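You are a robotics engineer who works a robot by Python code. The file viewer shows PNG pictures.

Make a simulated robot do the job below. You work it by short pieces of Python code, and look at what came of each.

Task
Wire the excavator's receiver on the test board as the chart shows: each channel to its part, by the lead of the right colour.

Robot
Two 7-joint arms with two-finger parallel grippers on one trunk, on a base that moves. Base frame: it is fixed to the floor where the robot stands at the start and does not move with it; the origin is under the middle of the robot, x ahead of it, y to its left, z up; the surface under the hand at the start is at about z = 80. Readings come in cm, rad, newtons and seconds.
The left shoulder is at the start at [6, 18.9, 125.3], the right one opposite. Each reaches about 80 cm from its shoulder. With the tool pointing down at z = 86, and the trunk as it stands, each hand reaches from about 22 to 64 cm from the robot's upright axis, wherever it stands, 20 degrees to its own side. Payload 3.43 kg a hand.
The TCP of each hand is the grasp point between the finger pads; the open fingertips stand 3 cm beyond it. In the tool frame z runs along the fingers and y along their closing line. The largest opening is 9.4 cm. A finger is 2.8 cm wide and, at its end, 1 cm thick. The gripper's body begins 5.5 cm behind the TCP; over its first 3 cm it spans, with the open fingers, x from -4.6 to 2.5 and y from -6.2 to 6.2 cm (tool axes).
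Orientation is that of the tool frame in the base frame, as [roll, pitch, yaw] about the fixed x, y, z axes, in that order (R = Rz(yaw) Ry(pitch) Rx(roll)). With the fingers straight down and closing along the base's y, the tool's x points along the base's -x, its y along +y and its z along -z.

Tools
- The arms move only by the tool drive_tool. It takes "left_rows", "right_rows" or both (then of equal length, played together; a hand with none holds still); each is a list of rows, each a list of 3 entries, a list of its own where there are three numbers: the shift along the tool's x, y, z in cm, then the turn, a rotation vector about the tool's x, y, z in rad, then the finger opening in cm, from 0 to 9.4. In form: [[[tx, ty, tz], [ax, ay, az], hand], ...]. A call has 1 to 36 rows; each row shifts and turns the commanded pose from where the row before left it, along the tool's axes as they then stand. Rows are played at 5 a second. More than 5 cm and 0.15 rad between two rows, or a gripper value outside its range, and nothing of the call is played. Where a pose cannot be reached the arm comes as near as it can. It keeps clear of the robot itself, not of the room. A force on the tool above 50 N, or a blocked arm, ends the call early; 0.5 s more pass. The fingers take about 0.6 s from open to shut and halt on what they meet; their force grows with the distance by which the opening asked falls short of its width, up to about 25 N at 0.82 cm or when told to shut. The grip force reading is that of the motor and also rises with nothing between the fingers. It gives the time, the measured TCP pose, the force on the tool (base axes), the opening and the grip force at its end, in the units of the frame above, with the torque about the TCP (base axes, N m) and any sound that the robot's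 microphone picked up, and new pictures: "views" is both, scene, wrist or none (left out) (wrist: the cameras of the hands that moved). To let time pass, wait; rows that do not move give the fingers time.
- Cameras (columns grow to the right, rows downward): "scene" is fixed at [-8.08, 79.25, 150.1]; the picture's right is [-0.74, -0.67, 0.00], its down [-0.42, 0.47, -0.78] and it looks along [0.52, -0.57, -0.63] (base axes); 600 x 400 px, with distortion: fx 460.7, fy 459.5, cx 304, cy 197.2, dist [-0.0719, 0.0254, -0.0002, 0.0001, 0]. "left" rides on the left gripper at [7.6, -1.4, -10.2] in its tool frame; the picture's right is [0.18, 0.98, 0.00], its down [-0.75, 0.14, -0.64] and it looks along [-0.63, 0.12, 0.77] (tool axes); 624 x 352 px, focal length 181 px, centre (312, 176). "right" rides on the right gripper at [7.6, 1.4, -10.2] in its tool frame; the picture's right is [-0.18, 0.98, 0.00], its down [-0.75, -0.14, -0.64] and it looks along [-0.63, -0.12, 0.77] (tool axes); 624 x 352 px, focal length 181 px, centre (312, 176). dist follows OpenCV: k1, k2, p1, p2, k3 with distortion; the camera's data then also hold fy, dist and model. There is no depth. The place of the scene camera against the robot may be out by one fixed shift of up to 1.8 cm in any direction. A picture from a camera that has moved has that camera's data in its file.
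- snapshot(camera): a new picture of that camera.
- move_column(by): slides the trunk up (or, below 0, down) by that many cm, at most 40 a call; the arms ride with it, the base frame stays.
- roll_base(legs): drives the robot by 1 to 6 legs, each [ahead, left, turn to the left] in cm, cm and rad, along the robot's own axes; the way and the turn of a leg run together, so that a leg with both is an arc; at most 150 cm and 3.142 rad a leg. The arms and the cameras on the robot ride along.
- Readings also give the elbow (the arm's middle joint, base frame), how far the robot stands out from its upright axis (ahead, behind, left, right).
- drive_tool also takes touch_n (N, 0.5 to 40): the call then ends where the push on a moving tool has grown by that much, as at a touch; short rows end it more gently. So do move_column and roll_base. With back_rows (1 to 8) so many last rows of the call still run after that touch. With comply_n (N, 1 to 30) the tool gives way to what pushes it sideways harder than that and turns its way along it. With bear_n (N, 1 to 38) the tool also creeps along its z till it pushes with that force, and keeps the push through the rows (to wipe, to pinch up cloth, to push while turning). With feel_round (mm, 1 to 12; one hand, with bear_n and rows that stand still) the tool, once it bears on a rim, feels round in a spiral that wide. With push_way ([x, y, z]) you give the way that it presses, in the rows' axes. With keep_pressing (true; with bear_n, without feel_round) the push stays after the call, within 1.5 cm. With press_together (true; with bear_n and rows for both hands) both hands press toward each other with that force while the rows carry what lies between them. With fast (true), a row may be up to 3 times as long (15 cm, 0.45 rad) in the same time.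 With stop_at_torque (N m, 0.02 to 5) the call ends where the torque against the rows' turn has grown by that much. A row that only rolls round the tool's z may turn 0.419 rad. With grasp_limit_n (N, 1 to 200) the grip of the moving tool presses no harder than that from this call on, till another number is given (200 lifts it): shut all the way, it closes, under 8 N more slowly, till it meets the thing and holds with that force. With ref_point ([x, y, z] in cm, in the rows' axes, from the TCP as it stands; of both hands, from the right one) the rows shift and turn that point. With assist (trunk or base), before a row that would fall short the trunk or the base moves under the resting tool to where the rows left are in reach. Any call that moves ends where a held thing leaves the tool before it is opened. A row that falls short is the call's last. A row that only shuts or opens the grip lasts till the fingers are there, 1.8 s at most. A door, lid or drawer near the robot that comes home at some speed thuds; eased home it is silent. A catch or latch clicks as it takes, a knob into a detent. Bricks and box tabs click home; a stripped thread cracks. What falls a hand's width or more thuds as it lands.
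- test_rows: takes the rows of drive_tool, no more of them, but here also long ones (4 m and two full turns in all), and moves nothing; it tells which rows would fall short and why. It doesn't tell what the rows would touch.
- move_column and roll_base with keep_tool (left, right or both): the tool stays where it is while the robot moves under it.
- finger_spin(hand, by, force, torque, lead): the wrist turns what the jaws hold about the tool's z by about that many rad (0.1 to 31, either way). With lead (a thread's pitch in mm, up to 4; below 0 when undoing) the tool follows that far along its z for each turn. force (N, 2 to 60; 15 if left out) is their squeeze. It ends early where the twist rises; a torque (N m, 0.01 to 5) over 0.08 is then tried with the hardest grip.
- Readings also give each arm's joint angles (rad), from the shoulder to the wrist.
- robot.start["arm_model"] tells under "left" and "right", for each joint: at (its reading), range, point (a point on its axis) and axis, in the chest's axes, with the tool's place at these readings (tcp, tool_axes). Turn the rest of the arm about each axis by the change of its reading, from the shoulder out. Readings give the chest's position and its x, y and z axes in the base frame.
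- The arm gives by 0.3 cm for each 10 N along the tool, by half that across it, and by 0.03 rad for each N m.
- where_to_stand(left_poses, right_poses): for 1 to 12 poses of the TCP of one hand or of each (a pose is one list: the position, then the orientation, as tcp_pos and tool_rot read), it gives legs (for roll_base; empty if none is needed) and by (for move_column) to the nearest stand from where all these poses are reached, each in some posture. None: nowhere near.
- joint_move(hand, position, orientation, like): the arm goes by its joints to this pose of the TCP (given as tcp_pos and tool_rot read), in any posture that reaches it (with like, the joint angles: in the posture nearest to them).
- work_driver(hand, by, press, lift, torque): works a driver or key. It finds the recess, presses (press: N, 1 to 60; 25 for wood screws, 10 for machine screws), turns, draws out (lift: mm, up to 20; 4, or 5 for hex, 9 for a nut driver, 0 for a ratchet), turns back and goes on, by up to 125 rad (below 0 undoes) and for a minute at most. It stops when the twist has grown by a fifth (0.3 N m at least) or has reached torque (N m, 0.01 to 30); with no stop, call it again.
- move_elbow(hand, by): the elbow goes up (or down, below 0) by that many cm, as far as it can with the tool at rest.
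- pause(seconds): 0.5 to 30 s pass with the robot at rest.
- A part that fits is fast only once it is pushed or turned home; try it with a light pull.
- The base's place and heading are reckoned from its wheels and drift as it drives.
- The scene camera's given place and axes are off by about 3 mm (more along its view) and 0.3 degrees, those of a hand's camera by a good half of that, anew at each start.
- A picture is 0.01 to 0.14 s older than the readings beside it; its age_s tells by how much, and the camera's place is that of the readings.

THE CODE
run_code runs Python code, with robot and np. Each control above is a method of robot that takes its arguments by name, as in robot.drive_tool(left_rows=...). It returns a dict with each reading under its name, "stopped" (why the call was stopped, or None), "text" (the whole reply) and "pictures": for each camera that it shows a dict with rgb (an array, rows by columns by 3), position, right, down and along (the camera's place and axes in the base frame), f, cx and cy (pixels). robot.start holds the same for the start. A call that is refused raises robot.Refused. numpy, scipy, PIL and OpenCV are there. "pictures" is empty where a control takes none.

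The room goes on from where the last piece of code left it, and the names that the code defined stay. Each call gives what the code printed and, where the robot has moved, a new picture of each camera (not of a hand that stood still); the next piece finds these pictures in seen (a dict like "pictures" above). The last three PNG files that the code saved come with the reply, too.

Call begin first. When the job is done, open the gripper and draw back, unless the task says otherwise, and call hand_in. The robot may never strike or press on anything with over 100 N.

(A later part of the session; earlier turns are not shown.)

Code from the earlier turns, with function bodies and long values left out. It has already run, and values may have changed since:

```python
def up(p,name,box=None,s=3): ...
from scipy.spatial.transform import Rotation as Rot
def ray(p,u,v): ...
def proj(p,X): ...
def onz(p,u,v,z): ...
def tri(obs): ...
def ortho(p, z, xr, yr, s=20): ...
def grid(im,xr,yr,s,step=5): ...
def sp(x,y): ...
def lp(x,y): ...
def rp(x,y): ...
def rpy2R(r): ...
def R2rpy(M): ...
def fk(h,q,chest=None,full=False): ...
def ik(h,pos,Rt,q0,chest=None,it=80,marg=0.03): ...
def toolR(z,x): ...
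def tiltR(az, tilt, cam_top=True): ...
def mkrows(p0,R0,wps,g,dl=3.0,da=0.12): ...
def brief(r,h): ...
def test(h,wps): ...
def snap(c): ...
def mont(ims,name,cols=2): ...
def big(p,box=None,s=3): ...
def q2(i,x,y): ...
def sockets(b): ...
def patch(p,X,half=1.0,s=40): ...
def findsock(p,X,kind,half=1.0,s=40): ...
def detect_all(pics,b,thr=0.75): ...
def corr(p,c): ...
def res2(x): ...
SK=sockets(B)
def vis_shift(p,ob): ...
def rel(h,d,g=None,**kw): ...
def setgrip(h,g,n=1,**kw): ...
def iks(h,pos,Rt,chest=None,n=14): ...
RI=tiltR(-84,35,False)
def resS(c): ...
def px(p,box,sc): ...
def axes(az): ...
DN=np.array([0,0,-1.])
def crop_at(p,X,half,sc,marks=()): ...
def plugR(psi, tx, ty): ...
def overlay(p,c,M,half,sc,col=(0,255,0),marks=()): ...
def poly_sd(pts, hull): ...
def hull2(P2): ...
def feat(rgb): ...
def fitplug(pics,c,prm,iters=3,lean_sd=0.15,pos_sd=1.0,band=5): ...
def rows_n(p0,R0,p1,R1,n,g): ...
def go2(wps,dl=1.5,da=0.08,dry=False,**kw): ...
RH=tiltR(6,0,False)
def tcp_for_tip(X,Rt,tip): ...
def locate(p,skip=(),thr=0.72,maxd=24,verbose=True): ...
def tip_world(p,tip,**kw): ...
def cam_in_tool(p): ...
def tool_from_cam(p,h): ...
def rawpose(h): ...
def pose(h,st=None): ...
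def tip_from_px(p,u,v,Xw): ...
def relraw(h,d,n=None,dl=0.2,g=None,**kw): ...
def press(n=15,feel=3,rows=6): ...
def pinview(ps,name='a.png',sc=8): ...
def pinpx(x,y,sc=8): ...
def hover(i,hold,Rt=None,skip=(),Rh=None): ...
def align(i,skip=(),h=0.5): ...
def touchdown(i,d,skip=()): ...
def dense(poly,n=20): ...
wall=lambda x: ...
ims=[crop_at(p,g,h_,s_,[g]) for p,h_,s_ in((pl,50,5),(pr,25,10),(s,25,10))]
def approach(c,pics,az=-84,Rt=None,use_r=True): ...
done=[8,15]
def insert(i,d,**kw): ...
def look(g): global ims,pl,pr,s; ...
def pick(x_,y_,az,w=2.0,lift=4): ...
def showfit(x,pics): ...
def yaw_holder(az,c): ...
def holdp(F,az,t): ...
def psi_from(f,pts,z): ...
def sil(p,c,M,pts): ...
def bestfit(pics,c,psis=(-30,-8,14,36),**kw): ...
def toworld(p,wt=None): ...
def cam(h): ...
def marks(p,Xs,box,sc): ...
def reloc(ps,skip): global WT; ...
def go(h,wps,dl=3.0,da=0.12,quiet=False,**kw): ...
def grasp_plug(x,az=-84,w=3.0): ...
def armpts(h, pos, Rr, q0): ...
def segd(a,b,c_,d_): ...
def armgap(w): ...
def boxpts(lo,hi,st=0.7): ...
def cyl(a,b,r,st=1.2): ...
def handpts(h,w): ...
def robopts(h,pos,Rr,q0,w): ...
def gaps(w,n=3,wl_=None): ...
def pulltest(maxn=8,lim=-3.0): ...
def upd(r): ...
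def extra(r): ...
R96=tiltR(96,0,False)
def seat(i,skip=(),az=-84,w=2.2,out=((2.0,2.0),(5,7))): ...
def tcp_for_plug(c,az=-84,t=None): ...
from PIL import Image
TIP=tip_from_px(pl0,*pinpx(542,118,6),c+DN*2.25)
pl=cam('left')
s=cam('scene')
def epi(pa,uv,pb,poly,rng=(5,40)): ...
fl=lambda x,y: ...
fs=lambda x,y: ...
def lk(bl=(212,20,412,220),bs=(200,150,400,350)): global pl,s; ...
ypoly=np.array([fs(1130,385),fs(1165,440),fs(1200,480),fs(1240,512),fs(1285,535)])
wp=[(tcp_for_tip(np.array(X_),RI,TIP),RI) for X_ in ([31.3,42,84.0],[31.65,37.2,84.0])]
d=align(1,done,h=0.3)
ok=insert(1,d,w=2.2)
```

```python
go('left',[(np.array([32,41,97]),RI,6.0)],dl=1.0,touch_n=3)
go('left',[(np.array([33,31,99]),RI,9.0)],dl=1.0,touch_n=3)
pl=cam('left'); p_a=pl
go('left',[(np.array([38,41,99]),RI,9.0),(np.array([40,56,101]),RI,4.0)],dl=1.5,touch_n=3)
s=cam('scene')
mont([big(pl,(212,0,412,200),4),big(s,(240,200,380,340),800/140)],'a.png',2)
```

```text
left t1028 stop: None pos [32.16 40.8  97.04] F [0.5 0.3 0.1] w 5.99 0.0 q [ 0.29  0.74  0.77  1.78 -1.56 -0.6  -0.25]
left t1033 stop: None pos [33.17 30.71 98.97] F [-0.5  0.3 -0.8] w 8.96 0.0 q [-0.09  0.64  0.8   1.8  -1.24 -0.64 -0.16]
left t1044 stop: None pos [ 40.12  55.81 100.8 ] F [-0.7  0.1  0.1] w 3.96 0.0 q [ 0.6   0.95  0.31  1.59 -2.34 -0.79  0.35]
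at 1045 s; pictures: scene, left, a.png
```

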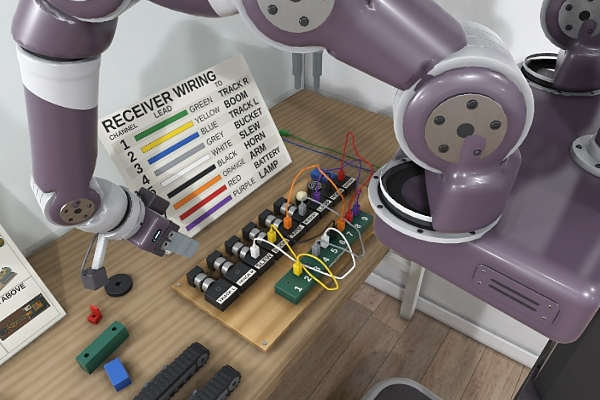

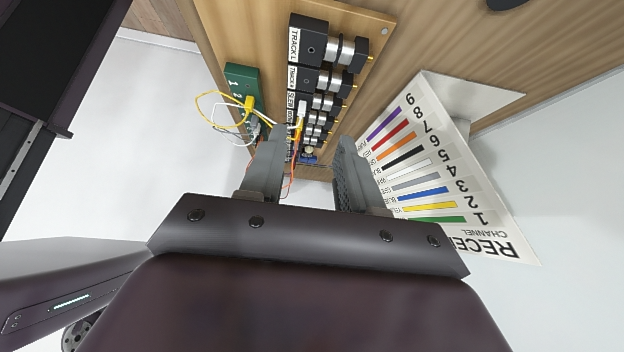

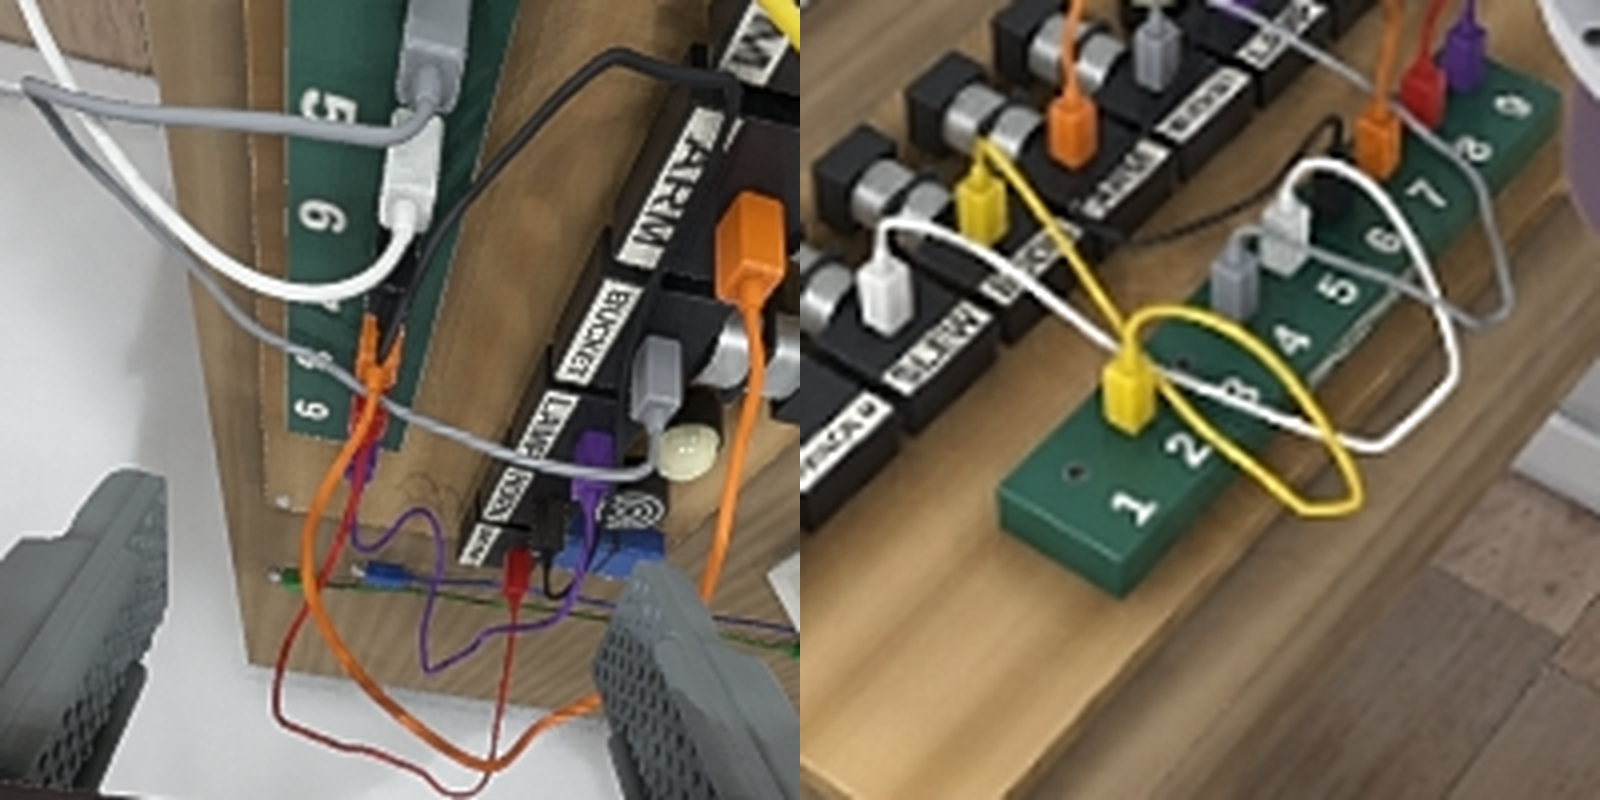

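```python
go('right',[(np.array([52,5,112]),R96,9.3),(np.array([54,-5,104]),tiltR(50,0,False)),(np.array([54,-5,97]),RH)],dl=2.5,da=0.12)
pr=cam('right')
im=grid(ortho(pr,80.2,(28,72),(-16,10),20),(28,72),(-16,10),20)
Image.fromarray(im).save('a.png')
```

```text
right t1049 stop: None pos [53.91 -5.32 97.02] F [ 0.3 -0.8 -0.5] w 9.33 0.1 q [ 0.25  1.1   0.39  0.99 -0.    0.66 -0.35]
at 1049 s; pictures: scene, right, a.png
```

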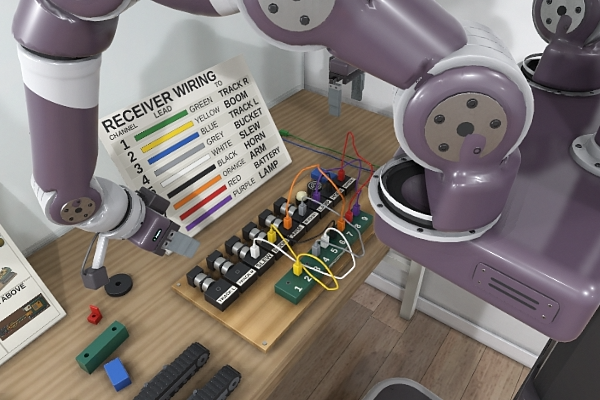

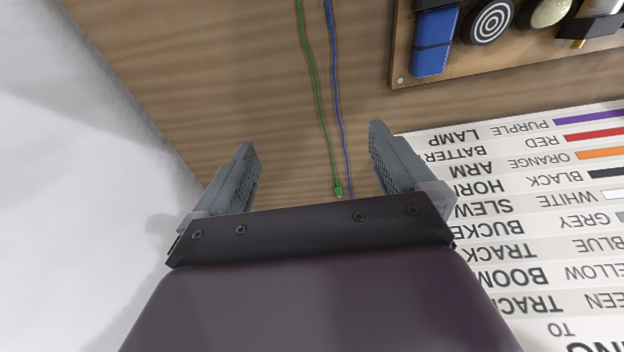

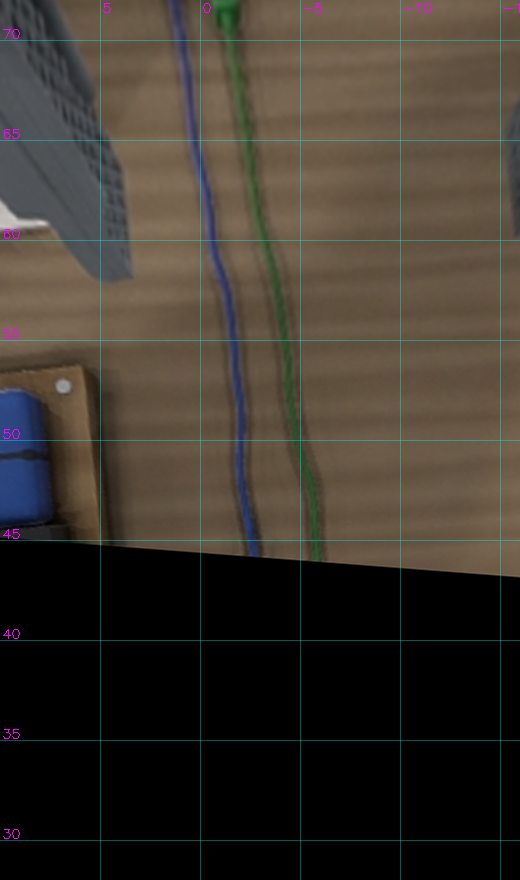

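```python
pick(49.2,-5.2,10,w=2,lift=3)
```

```text
right t1056 stop: stopped in row 9 (right hand): the force on the tool changed by as muc pos [49.35 -5.29 82.98] F [ 0.2 -0.1 -0.3] w 2.07
right t1056 stop: None pos [49.28 -5.19 83.13] F [-0.8 -1.2 -0.5] w 2.07
right t1057 stop: None pos [49.25 -5.3  83.06] F [-0.1 -0.5  0.5] w 0.27 25.0 q [ 0.28  1.43  0.42  0.83  0.01  0.47 -0.46]
right t1058 stop: None pos [49.17 -5.31 86.28] F [-0.2 -1.1  0.1] w 0.27
at 1058 s; pictures: scene, right, a.png
```

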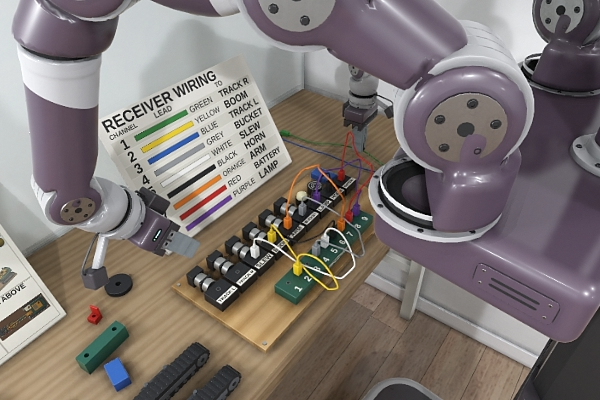

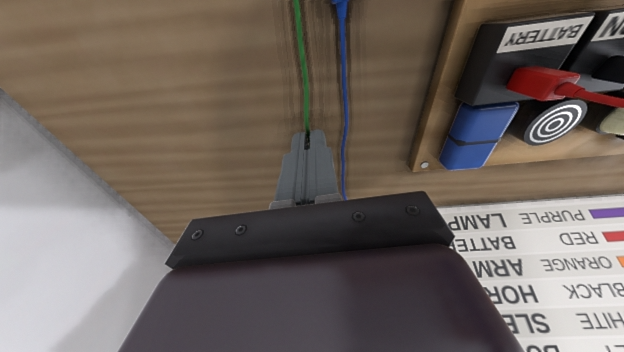

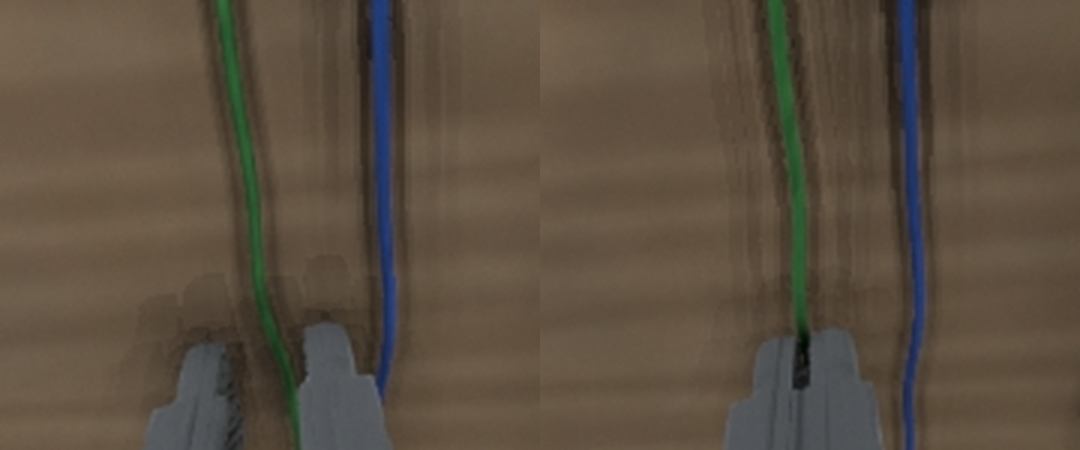

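```python
R10=tiltR(10,0,False)
r=go('right',[([50,-6,98],R10),([51,-6,106],R10),([52,-6,113],R10)],dl=0.8,touch_n=4)
if not r['stopped']: r=go('right',[([53,-2,114],tiltR(55,0,False)),([53.5,4,115],R96)],dl=0.6,da=0.05,touch_n=4)
upd(robot.pause(seconds=2))
s=cam('scene')
mont([big(s,(220,20,420,220),4)],'a.png',1)
```

```text
right t1070 stop: None pos [ 51.98  -6.17 112.72] F [ 0.1 -0.2  0. ] w 0.27 25.1 q [ 0.28  0.68  0.38  1.24 -0.    0.84 -0.45]
right t1077 stop: None pos [ 53.4    3.82 115.04] F [ 0.2 -0.2 -1.1] w 0.27 25.4 q [ 0.07  0.63  0.37  1.26  0.01  0.88 -1.74]
at 1080 s; pictures: scene, right, a.png
```

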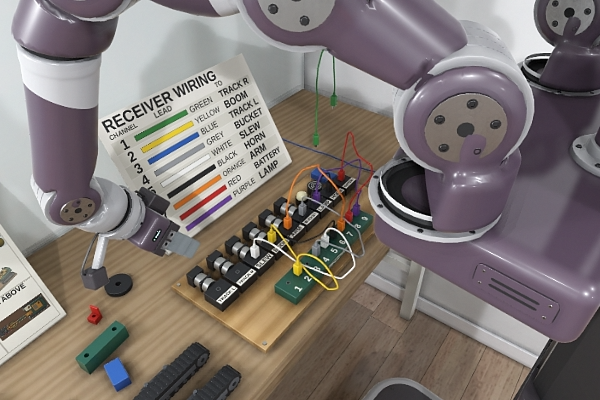

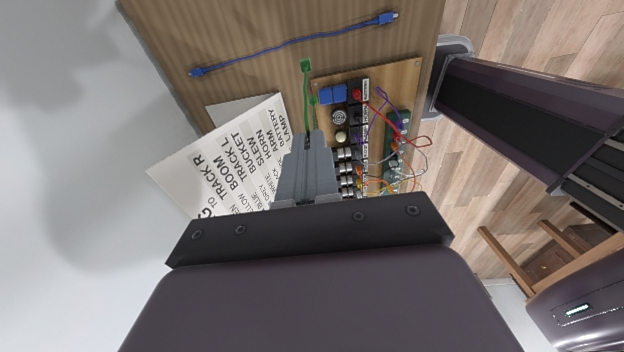

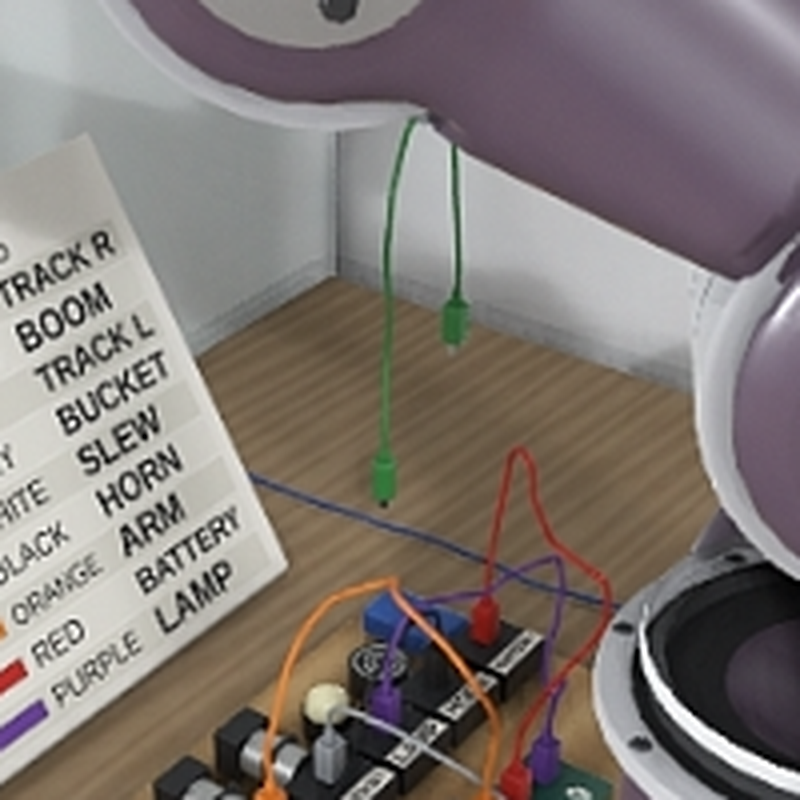

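```python
r=go('right',[([52,12,115.5],R96),([50,25,115.5],R96),([47.8,35,115],R96)],dl=1.0,touch_n=4)
upd(robot.pause(seconds=3))
g=pose('right')[0]+np.array([-0.3,3.4,-24.3]); print(g)
tg=tcp_for_plug(g)-axes(-84)*9+np.array([0,0,3.5]); print(tg)
if gaps([((tg,RI),None)],wl_=4)>3:
    go('left',[(tg,RI,4.0)],dl=1.5,touch_n=5); look(g)
```

```text
right t1093 stop: None pos [ 47.94  34.8  115.09] F [0.  0.2 0.7] w 0.27 24.9 q [-0.58  0.74  0.31  1.13  0.01  0.96 -1.09]
[47.74 38.38 90.77]
[46.68 48.52 96.72]
hand gaps [13.8]
left t1102 stop: None pos [46.71 48.44 96.79] F [0.3 0.  0.1] w 3.96 0.2 q [ 0.36  1.11  0.28  1.42 -2.21 -0.76  0.47]
at 1103 s; pictures: scene, right, left, a.png
```

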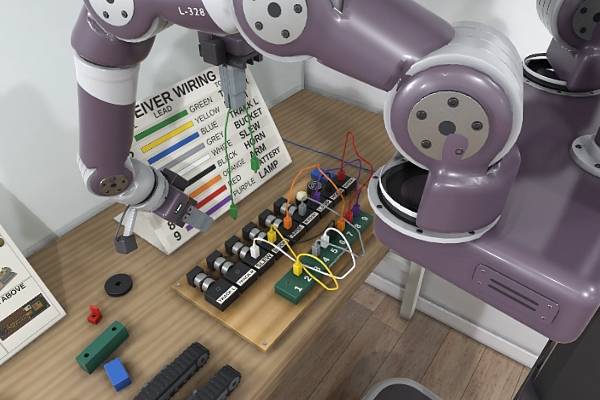

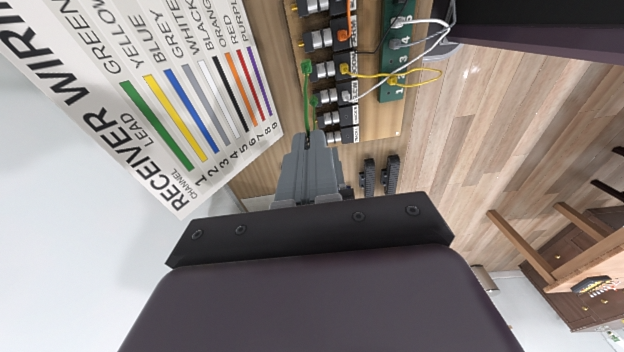

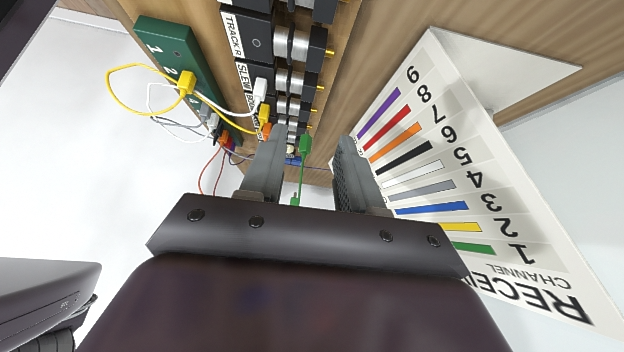

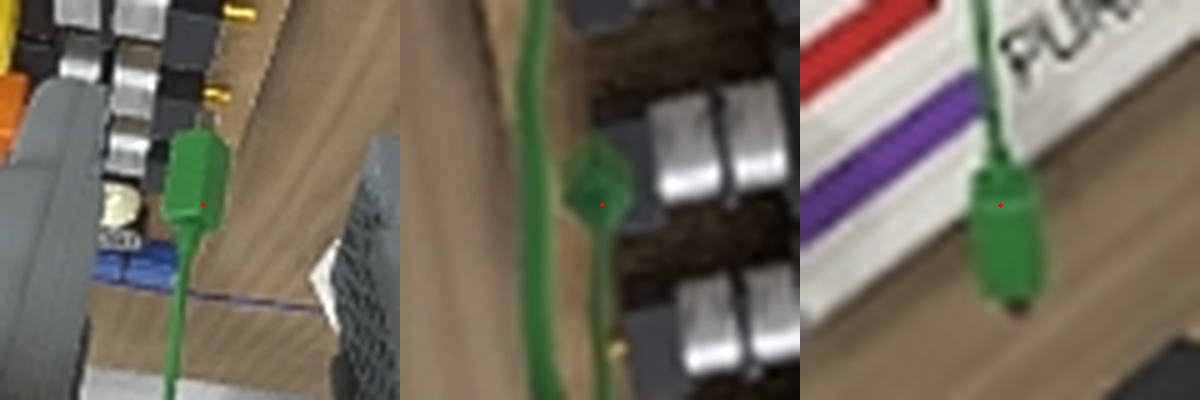

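```python
c,res=tri([ims[0][1](196,180),ims[1][1](199,184),ims[2][1](207,234)]); print(c,res)
x=bestfit([pl,pr],c,psis=(-45,-20,20,45)); print(x); showfit(x,[pl,pr,s])
```

```text
[47.67 38.21 90.02] [array([ 1.4, -0.1]), array([0.7, 0.2]), array([ 0.5, -0.2])]
  fit [47.51 38.15 90.09 46.74] [7.81 1.11] [(47, 8.2), (-35, 8.2), (47, 8.3), (-42, 8.3)]
[47.51 38.15 90.09 46.74  0.14  0.02]
at 1103 s; pictures: a.png
```

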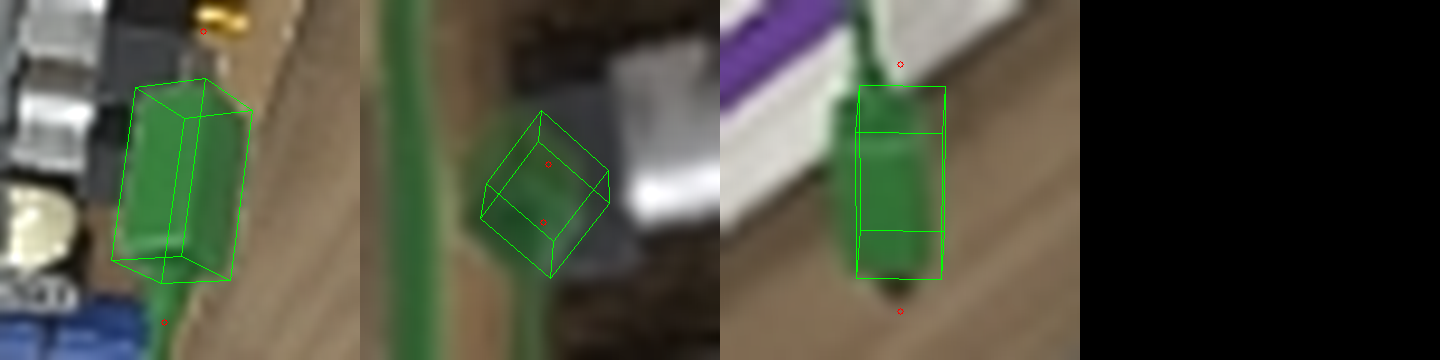

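```python
R140=tiltR(140,0,False)
test('right',[([49.3,35.2,115.2],R140)])
go('right',[([49.3,35.2,115.2],R140)],dl=0.5,da=0.04)
upd(robot.pause(seconds=3))
g=np.array([46.8,37.3,90.2]); look(g)
```

```text
every row is in reach
right t1108 stop: None pos [ 49.13  34.91 115.39] F [-0.2  0.8 -0.3] w 0.27 25.1 q [-0.57  0.82  0.27  1.09 -0.    0.96 -1.87]
at 1111 s; pictures: scene, right, a.png
```

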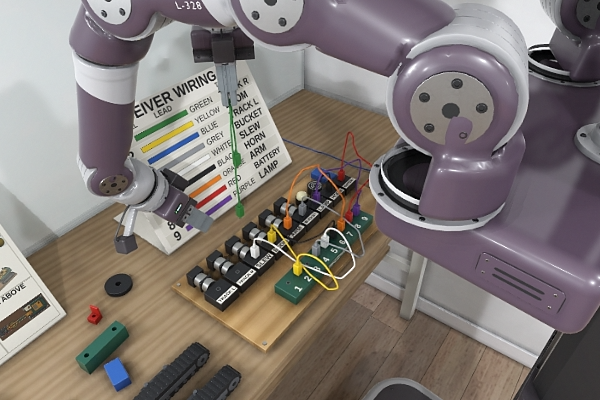

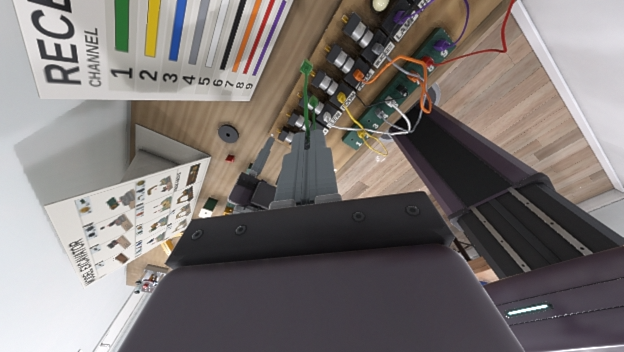

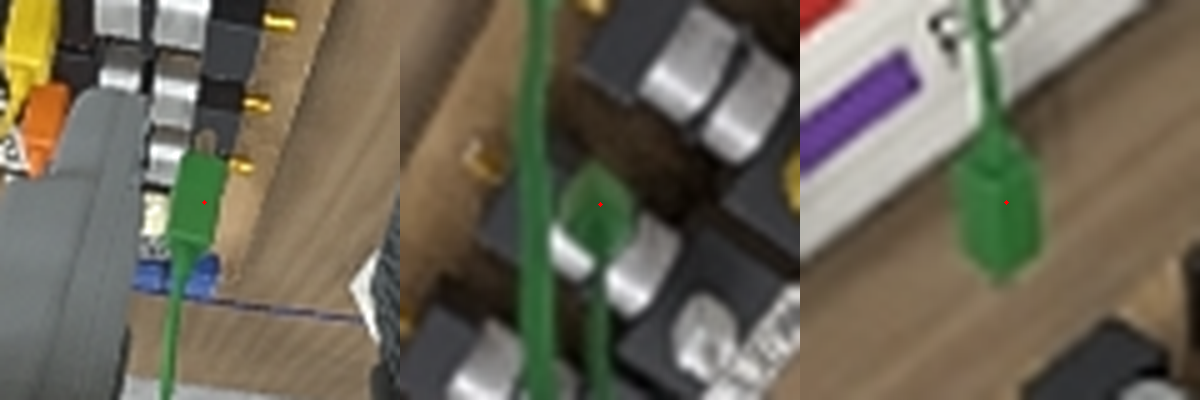

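```python
c,res=tri([ims[0][1](196,203),ims[1][1](198,211),ims[2][1](197,208)]); print(c,res)
x=approach(c,[pl,pr]); print(x)
```

```text
[46.68 37.49 90.29] [array([ 0.9, -0.2]), array([0. , 0.5]), array([ 0.5, -0.2])]
  fit [46.53 37.53 90.37 -2.6 ] [ 5.26 -2.06] [(-3, 12.2), (-3, 12.3), (11, 12.5), (11, 12.6)]
left t1113 stop: None pos [46.62 41.98 92.63] F [ 0.5 -0.2 -0.5] w 3.96 0.0 q [ 0.22  1.23  0.34  1.33 -2.   -0.67  0.39]
  fit [46.65 37.61 90.36 -2.6 ] [ 2.96 -1.25] [(-3, 27.1), (-3, 27.2), (17, 28.5), (17, 28.5)]
[46.65 37.61 90.36 -2.6   0.05 -0.02]
at 1113 s; pictures: scene, left, a.png
```

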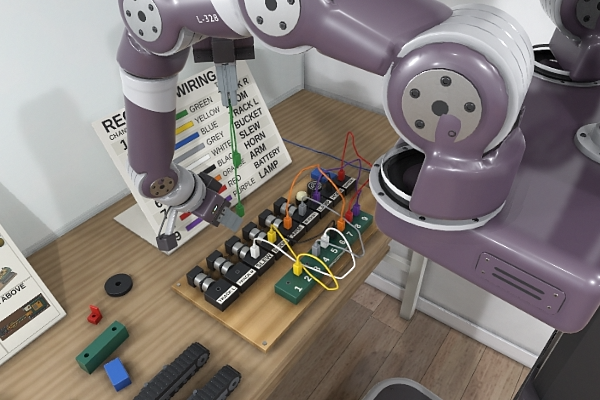

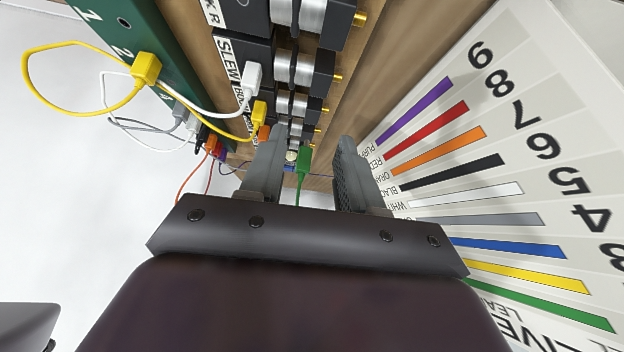

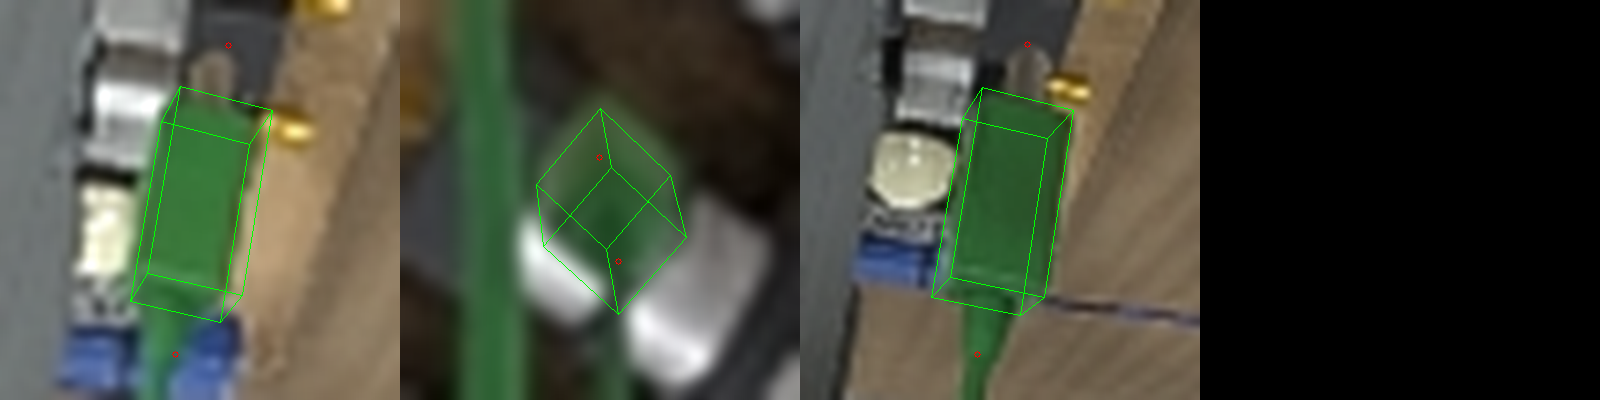

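```python
pl0,pl,c=grasp_plug(x,-84)
```

```text
offset [ 0.09  0.01 -0.31] lateral 0.09
left t1115 stop: None pos [46.36 38.76 92.78] F [ 0.3  0.3 -1. ] w 2.97
offset [0.05 0.03 0.01] lateral 0.06
left t1116 stop: None pos [46.79 38.67 92.74] F [-0.1  0.  -0.8] w 1.76 0.0 q [ 0.13  1.21  0.37  1.34 -1.88 -0.65  0.35]
left t1117 stop: None pos [46.75 38.62 92.73] F [-0.6  0.4  0.1] w 1.22 25.0 q [ 0.13  1.21  0.37  1.35 -1.88 -0.65  0.35]
pin expected [544.77 116.23]
at 1117 s; pictures: scene, left, b.png
```

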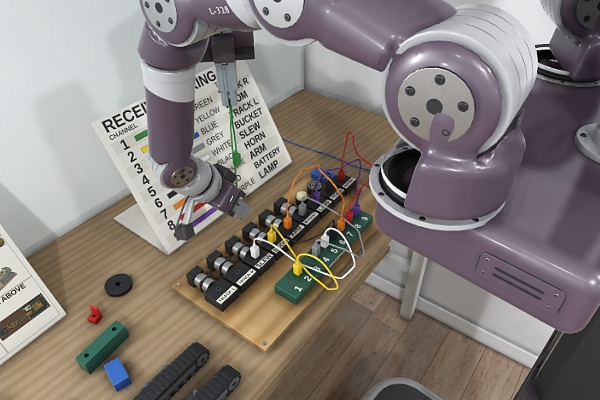

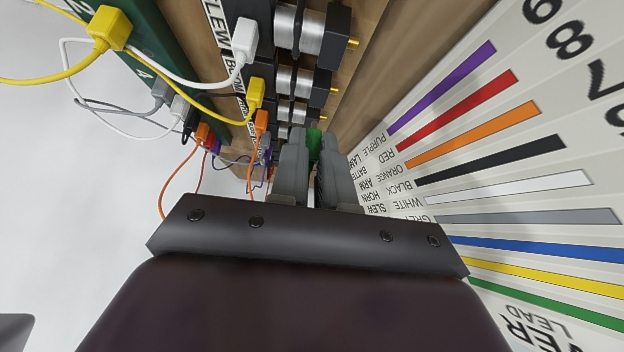

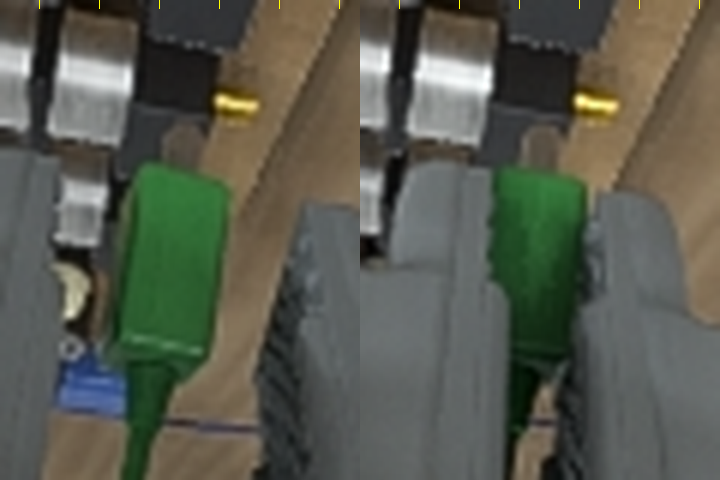

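```python
TIP=tip_from_px(pl0,*pinpx(542,122,6),c+DN*2.25); print(TIP)
i=10
X=SK[i]+[0,0,1.8]
w=[((tcp_for_tip(np.array([45.5,44.5,88]),RI,TIP),RI),(np.array([48,37.5,110]),R140)),
   ((tcp_for_tip(X+[0,0,1.5],RI,TIP),RI),(np.array([47.3,38.5,106.5]),R140)),
   ((tcp_for_tip(X,RI,TIP),RI),(np.array([47.3,38.5,105.0]),R140))]
if gaps(w,wl_=3)>2 and go2(w,dry=True):
    r=go2(w,dl=0.7,touch_n=5)
    if not r['stopped']: d=align(i,done)
```

```text
[ 1.66 -0.01  4.49]
hand gaps [6.8, 7.9, 8.0]
10 every row is in reach
left t1123 stop: None pos [40.69 45.72 89.37] F [0.1 0.4 0.1] w 1.22 24.9 q [ 0.36  1.24  0.46  1.37 -1.92 -0.64  0.12]
right t1123 stop: None pos [ 47.45  38.16 104.74] F [-0.4 -0.1  0.2] w 0.24 25.1 q [-0.64  1.03  0.32  0.99 -0.    0.8  -1.81]
 seen [(9, 0.83), (10, 0.89)] rms 0.02
 tip by readings [40.46 44.67 84.84] by picture [40.58 44.83 84.79]
left t1124 stop: None pos [40.22 45.66 88.56] F [ 0.3 -0.8 -0.4] w 1.22
 seen [(9, 0.85), (10, 0.82)] rms 0.1
 tip by readings [40.34 44.44 83.94] by picture [40.34 44.48 83.9 ]
left to go [-0.02  0.18 -0.74]
at 1124 s; pictures: scene, right, left, a.png
```

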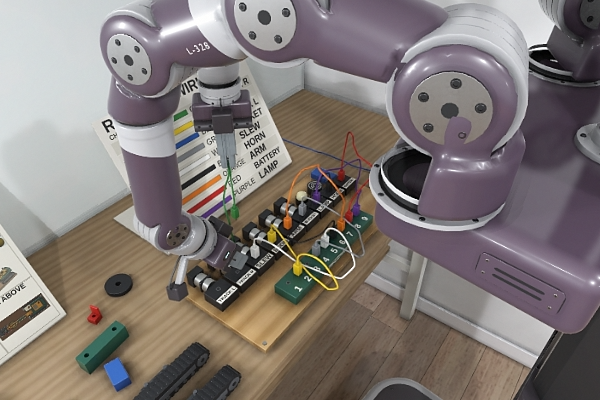

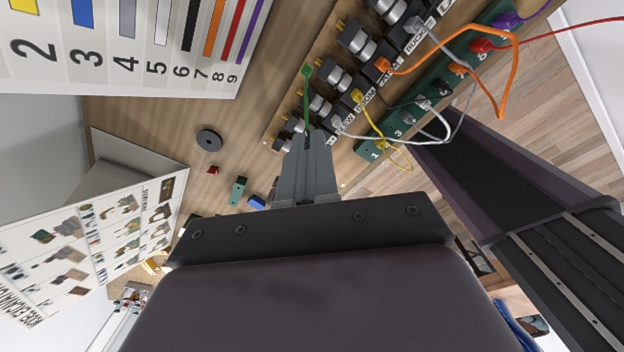

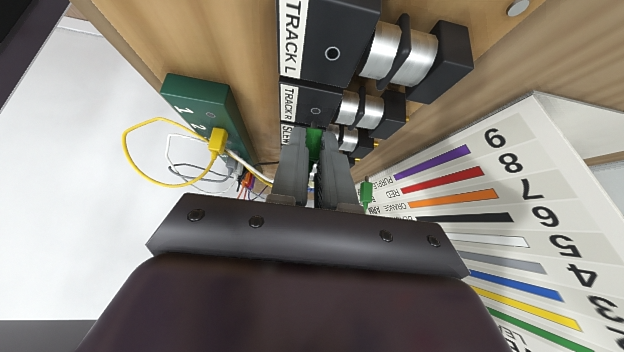

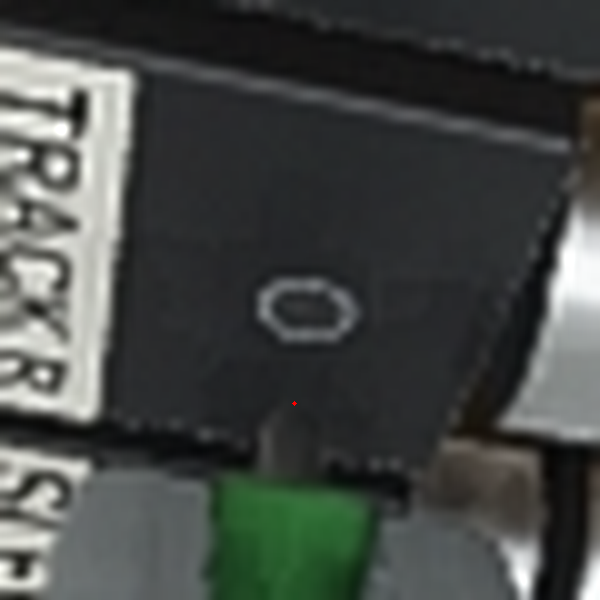

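```python
ok=insert(10,d,w=1.6,out=((2.5,1.2),(6,5))); print(ok,done)
```

```text
left t1125 stop: None pos [40.08 45.87 88.61] F [ 0.2 -0.2 -0.7] w 1.22
left t1128 stop: stopped in row 11 (left hand): the force on the tool changed by as muc pos [40.13 45.91 87.71] F [-0.7 -0.2  0.7] w 1.22
 seen [(0, 0.8), (9, 0.88)] rms 0.03
 tip by readings [40.25 44.68 83.09] by picture [40.25 44.85 82.93]
socket - tip [ 0.08 -0.19  0.24]
   !! 1131.7 heard: snap
t1132 stop: stopped in row 6 (left hand): it sank and bears again, or is held from two sides; the commanded pose is now the measured one pos [40.11 46.1  86.83] F [-1.1 -1.   0.7] w 1.22
   >> ['the left tool went since the first touch: [0.0, 0.07, -0.58]']
 seen [(9, 0.86)] rms 0.0
 tip by readings [40.24 44.79 82.23] by picture [40.25 44.81 82.2 ]
socket - tip [ 0.08 -0.14  0.96]
t1133 stop: None pos [40.02 46.1  86.87] F [-2.8  1.6  6. ] w 1.22
left t1135 stop: None pos [40.3  45.92 86.8 ] F [0.4 0.2 0.5] w 1.58 0.1 q [ 0.37  1.34  0.44  1.29 -1.94 -0.66  0.12]
left t1137 stop: None pos [39.86 48.58 87.86] F [0.  0.7 0.8] w 1.58
True [8, 15, 17, 7, 16, 5, 6, 13, 14, 3, 11, 4, 12, 1, 10]
at 1140 s; pictures: scene, left, a.png
```

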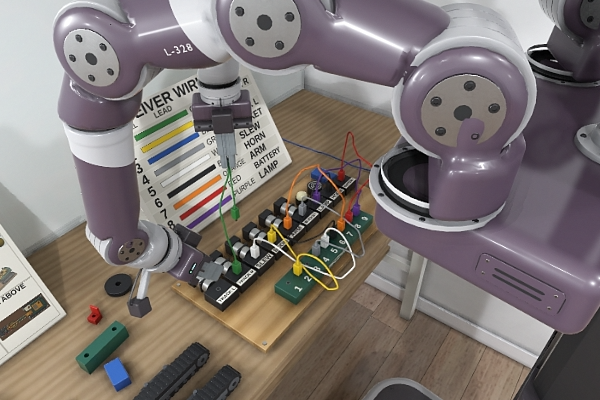

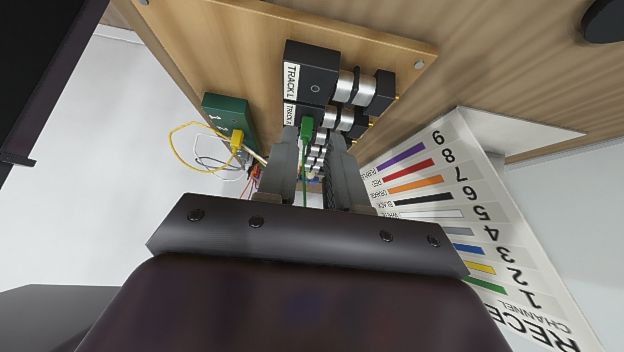

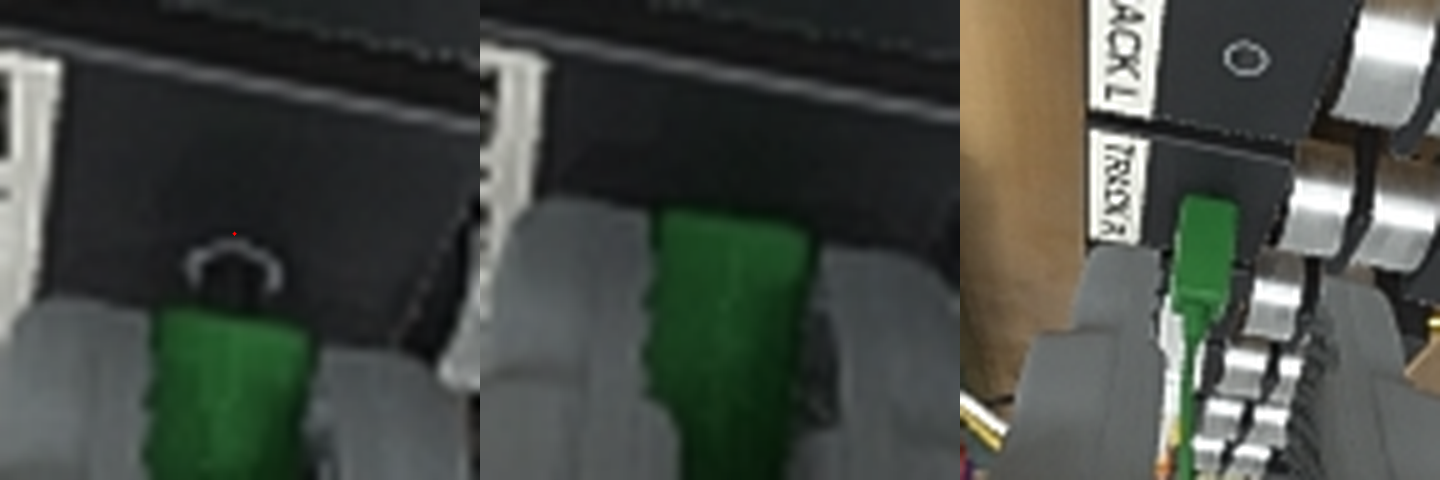

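```python
go('left',[(np.array([42,55,95]),RI,3.0),(np.array([48,51,96.5]),RI,4.0)],dl=1.0,touch_n=4)
g=pose('right')[0]+np.array([2.8,-2.3,-16.3]); look(g)
print([ (j['range']) for j in robot.start['arm_model']['right']['joints']] if 'joints' in robot.start['arm_model']['right'] else robot.start['arm_model']['right'])
```

```text
left t1145 stop: None pos [48.07 50.5  96.43] F [ 0.  -0.1 -0.4] w 4.0 0.1 q [ 0.4   1.21  0.24  1.3  -2.27 -0.8   0.53]
{'at': [-0.21817, 0.05533, 0.29828, 2.22355, -0.00017, 0.56461, 0.21834], 'range': [[-2.25147, 2.25147], [-0.31416, 2.70526], [-0.45379, 1.65806], [0.03491, 2.56563], [-2.86234, 2.86234], [-2.00713, 0.95993], [-3.00197, 3.00197]], 'point': [[5.88, -18.89, -9.96], [5.87, -18.89, 0.04], [6.71, -18.7, 15.9], [15.24, -16.81, 29.6], [22.63, -15.17, 24.15], [32.25, -13.04, 8.62], [32.26, -13.04, 1.62]], 'axis': [[0.001, 0.0001, -1.0], [-0.2164, 0.9763, -0.0002], [-0.2164, 0.9763, -0.0002], [-0.2164, 0.9763, -0.0002], [0.5233, 0.1159, -0.8443], [-0.2165, 0.9763, -0.0002], [0.0011, 0.0, -1.0]], 'slides': [False, False, False, False, False, False, False], 'tcp': [32.27, -13.04, -11.88], 'tool_axes': [[-1.0, 0.0, -0.0011], [0.0, 1.0, 0.0], [0.0011, 0.0, -1.0]]}
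at 1146 s; pictures: scene, left, a.png
```

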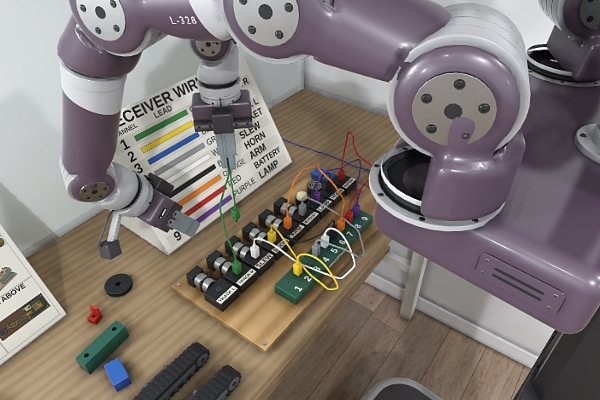

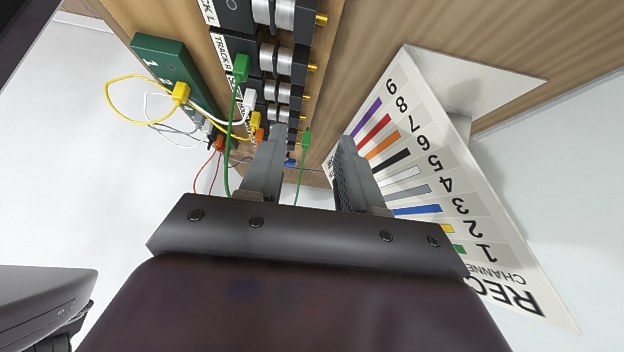

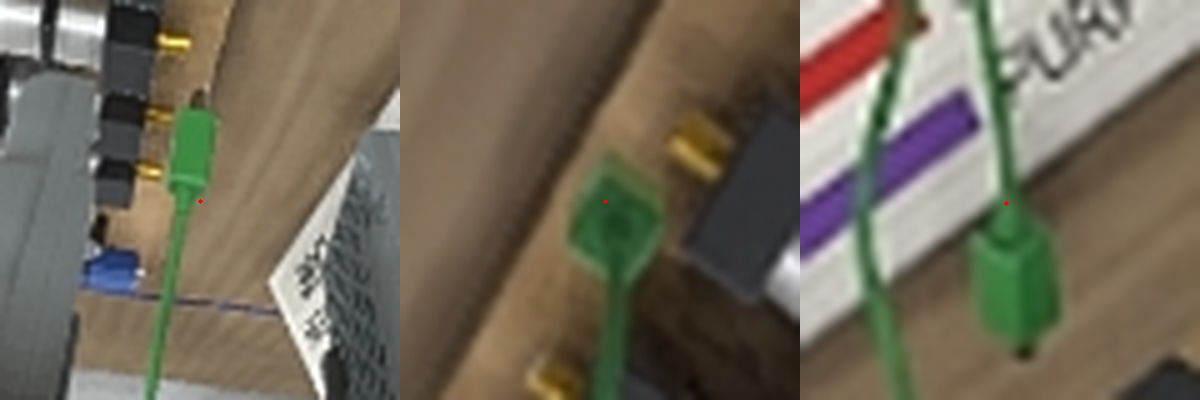

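```python
c,res=tri([ims[0][1](192,150),ims[1][1](216,218),ims[2][1](216,285)]); print(c,res, c-pose('right')[0])
psi_from(ims[1][1],[(210,152),(267,213),(220,285),(168,232)],c[2]+1)
off=c-pose('right')[0]
def Rz(a): return Rot.from_rotvec([0,0,np.radians(a)]).as_matrix()
for azh,azl,P in [(140,-84,[46,39,106.5]),(165,-84,[45,42,106.5]),(185,-125,[43.5,42,107]),(195,-115,[43.5,41,107]),(205,-105,[43.5,40,107])]:
    Rh=tiltR(azh,0,False); cc=np.array(P)+Rz(azh-140)@off; Rl=tiltR(azl,35,False)
    w=[((tcp_for_plug(cc,azl)-axes(azl)*9+[0,0,3.5],Rl),(np.array(P,float),Rh)),((tcp_for_plug(cc,azl),Rl),None)]
    print(azh,azl,cc); gaps(w,wl_=3); go2(w,dl=4,da=0.14,dry=True)
```

```text
[49.7  36.4  86.95] [array([ 0.3, -0.5]), array([0.2, 0.4]), array([ 0.1, -0.5])] [  2.31  -1.97 -17.9 ]
[49.81 36.27 87.95] [177.  94.  -3. -82.] 1.535829610051611
140 -84 [48.31 37.03 88.6 ]
hand gaps [5.3, 0.1]
5 every row is in reach
165 -84 [47.92 41.19 88.6 ]
hand gaps [6.6, 0.1]
7 every row is in reach
185 -125 [46.52 42.24 89.1 ]
hand gaps [1.4, 0.1]
9 every row is in reach
195 -115 [46.44 41.76 89.1 ]
hand gaps [5.1, 0.2]
10 every row is in reach
205 -105 [46.26 41.26 89.1 ]
hand gaps [7.2, 0.6]
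12 every row is in reach
at 1146 s; pictures: scene
```

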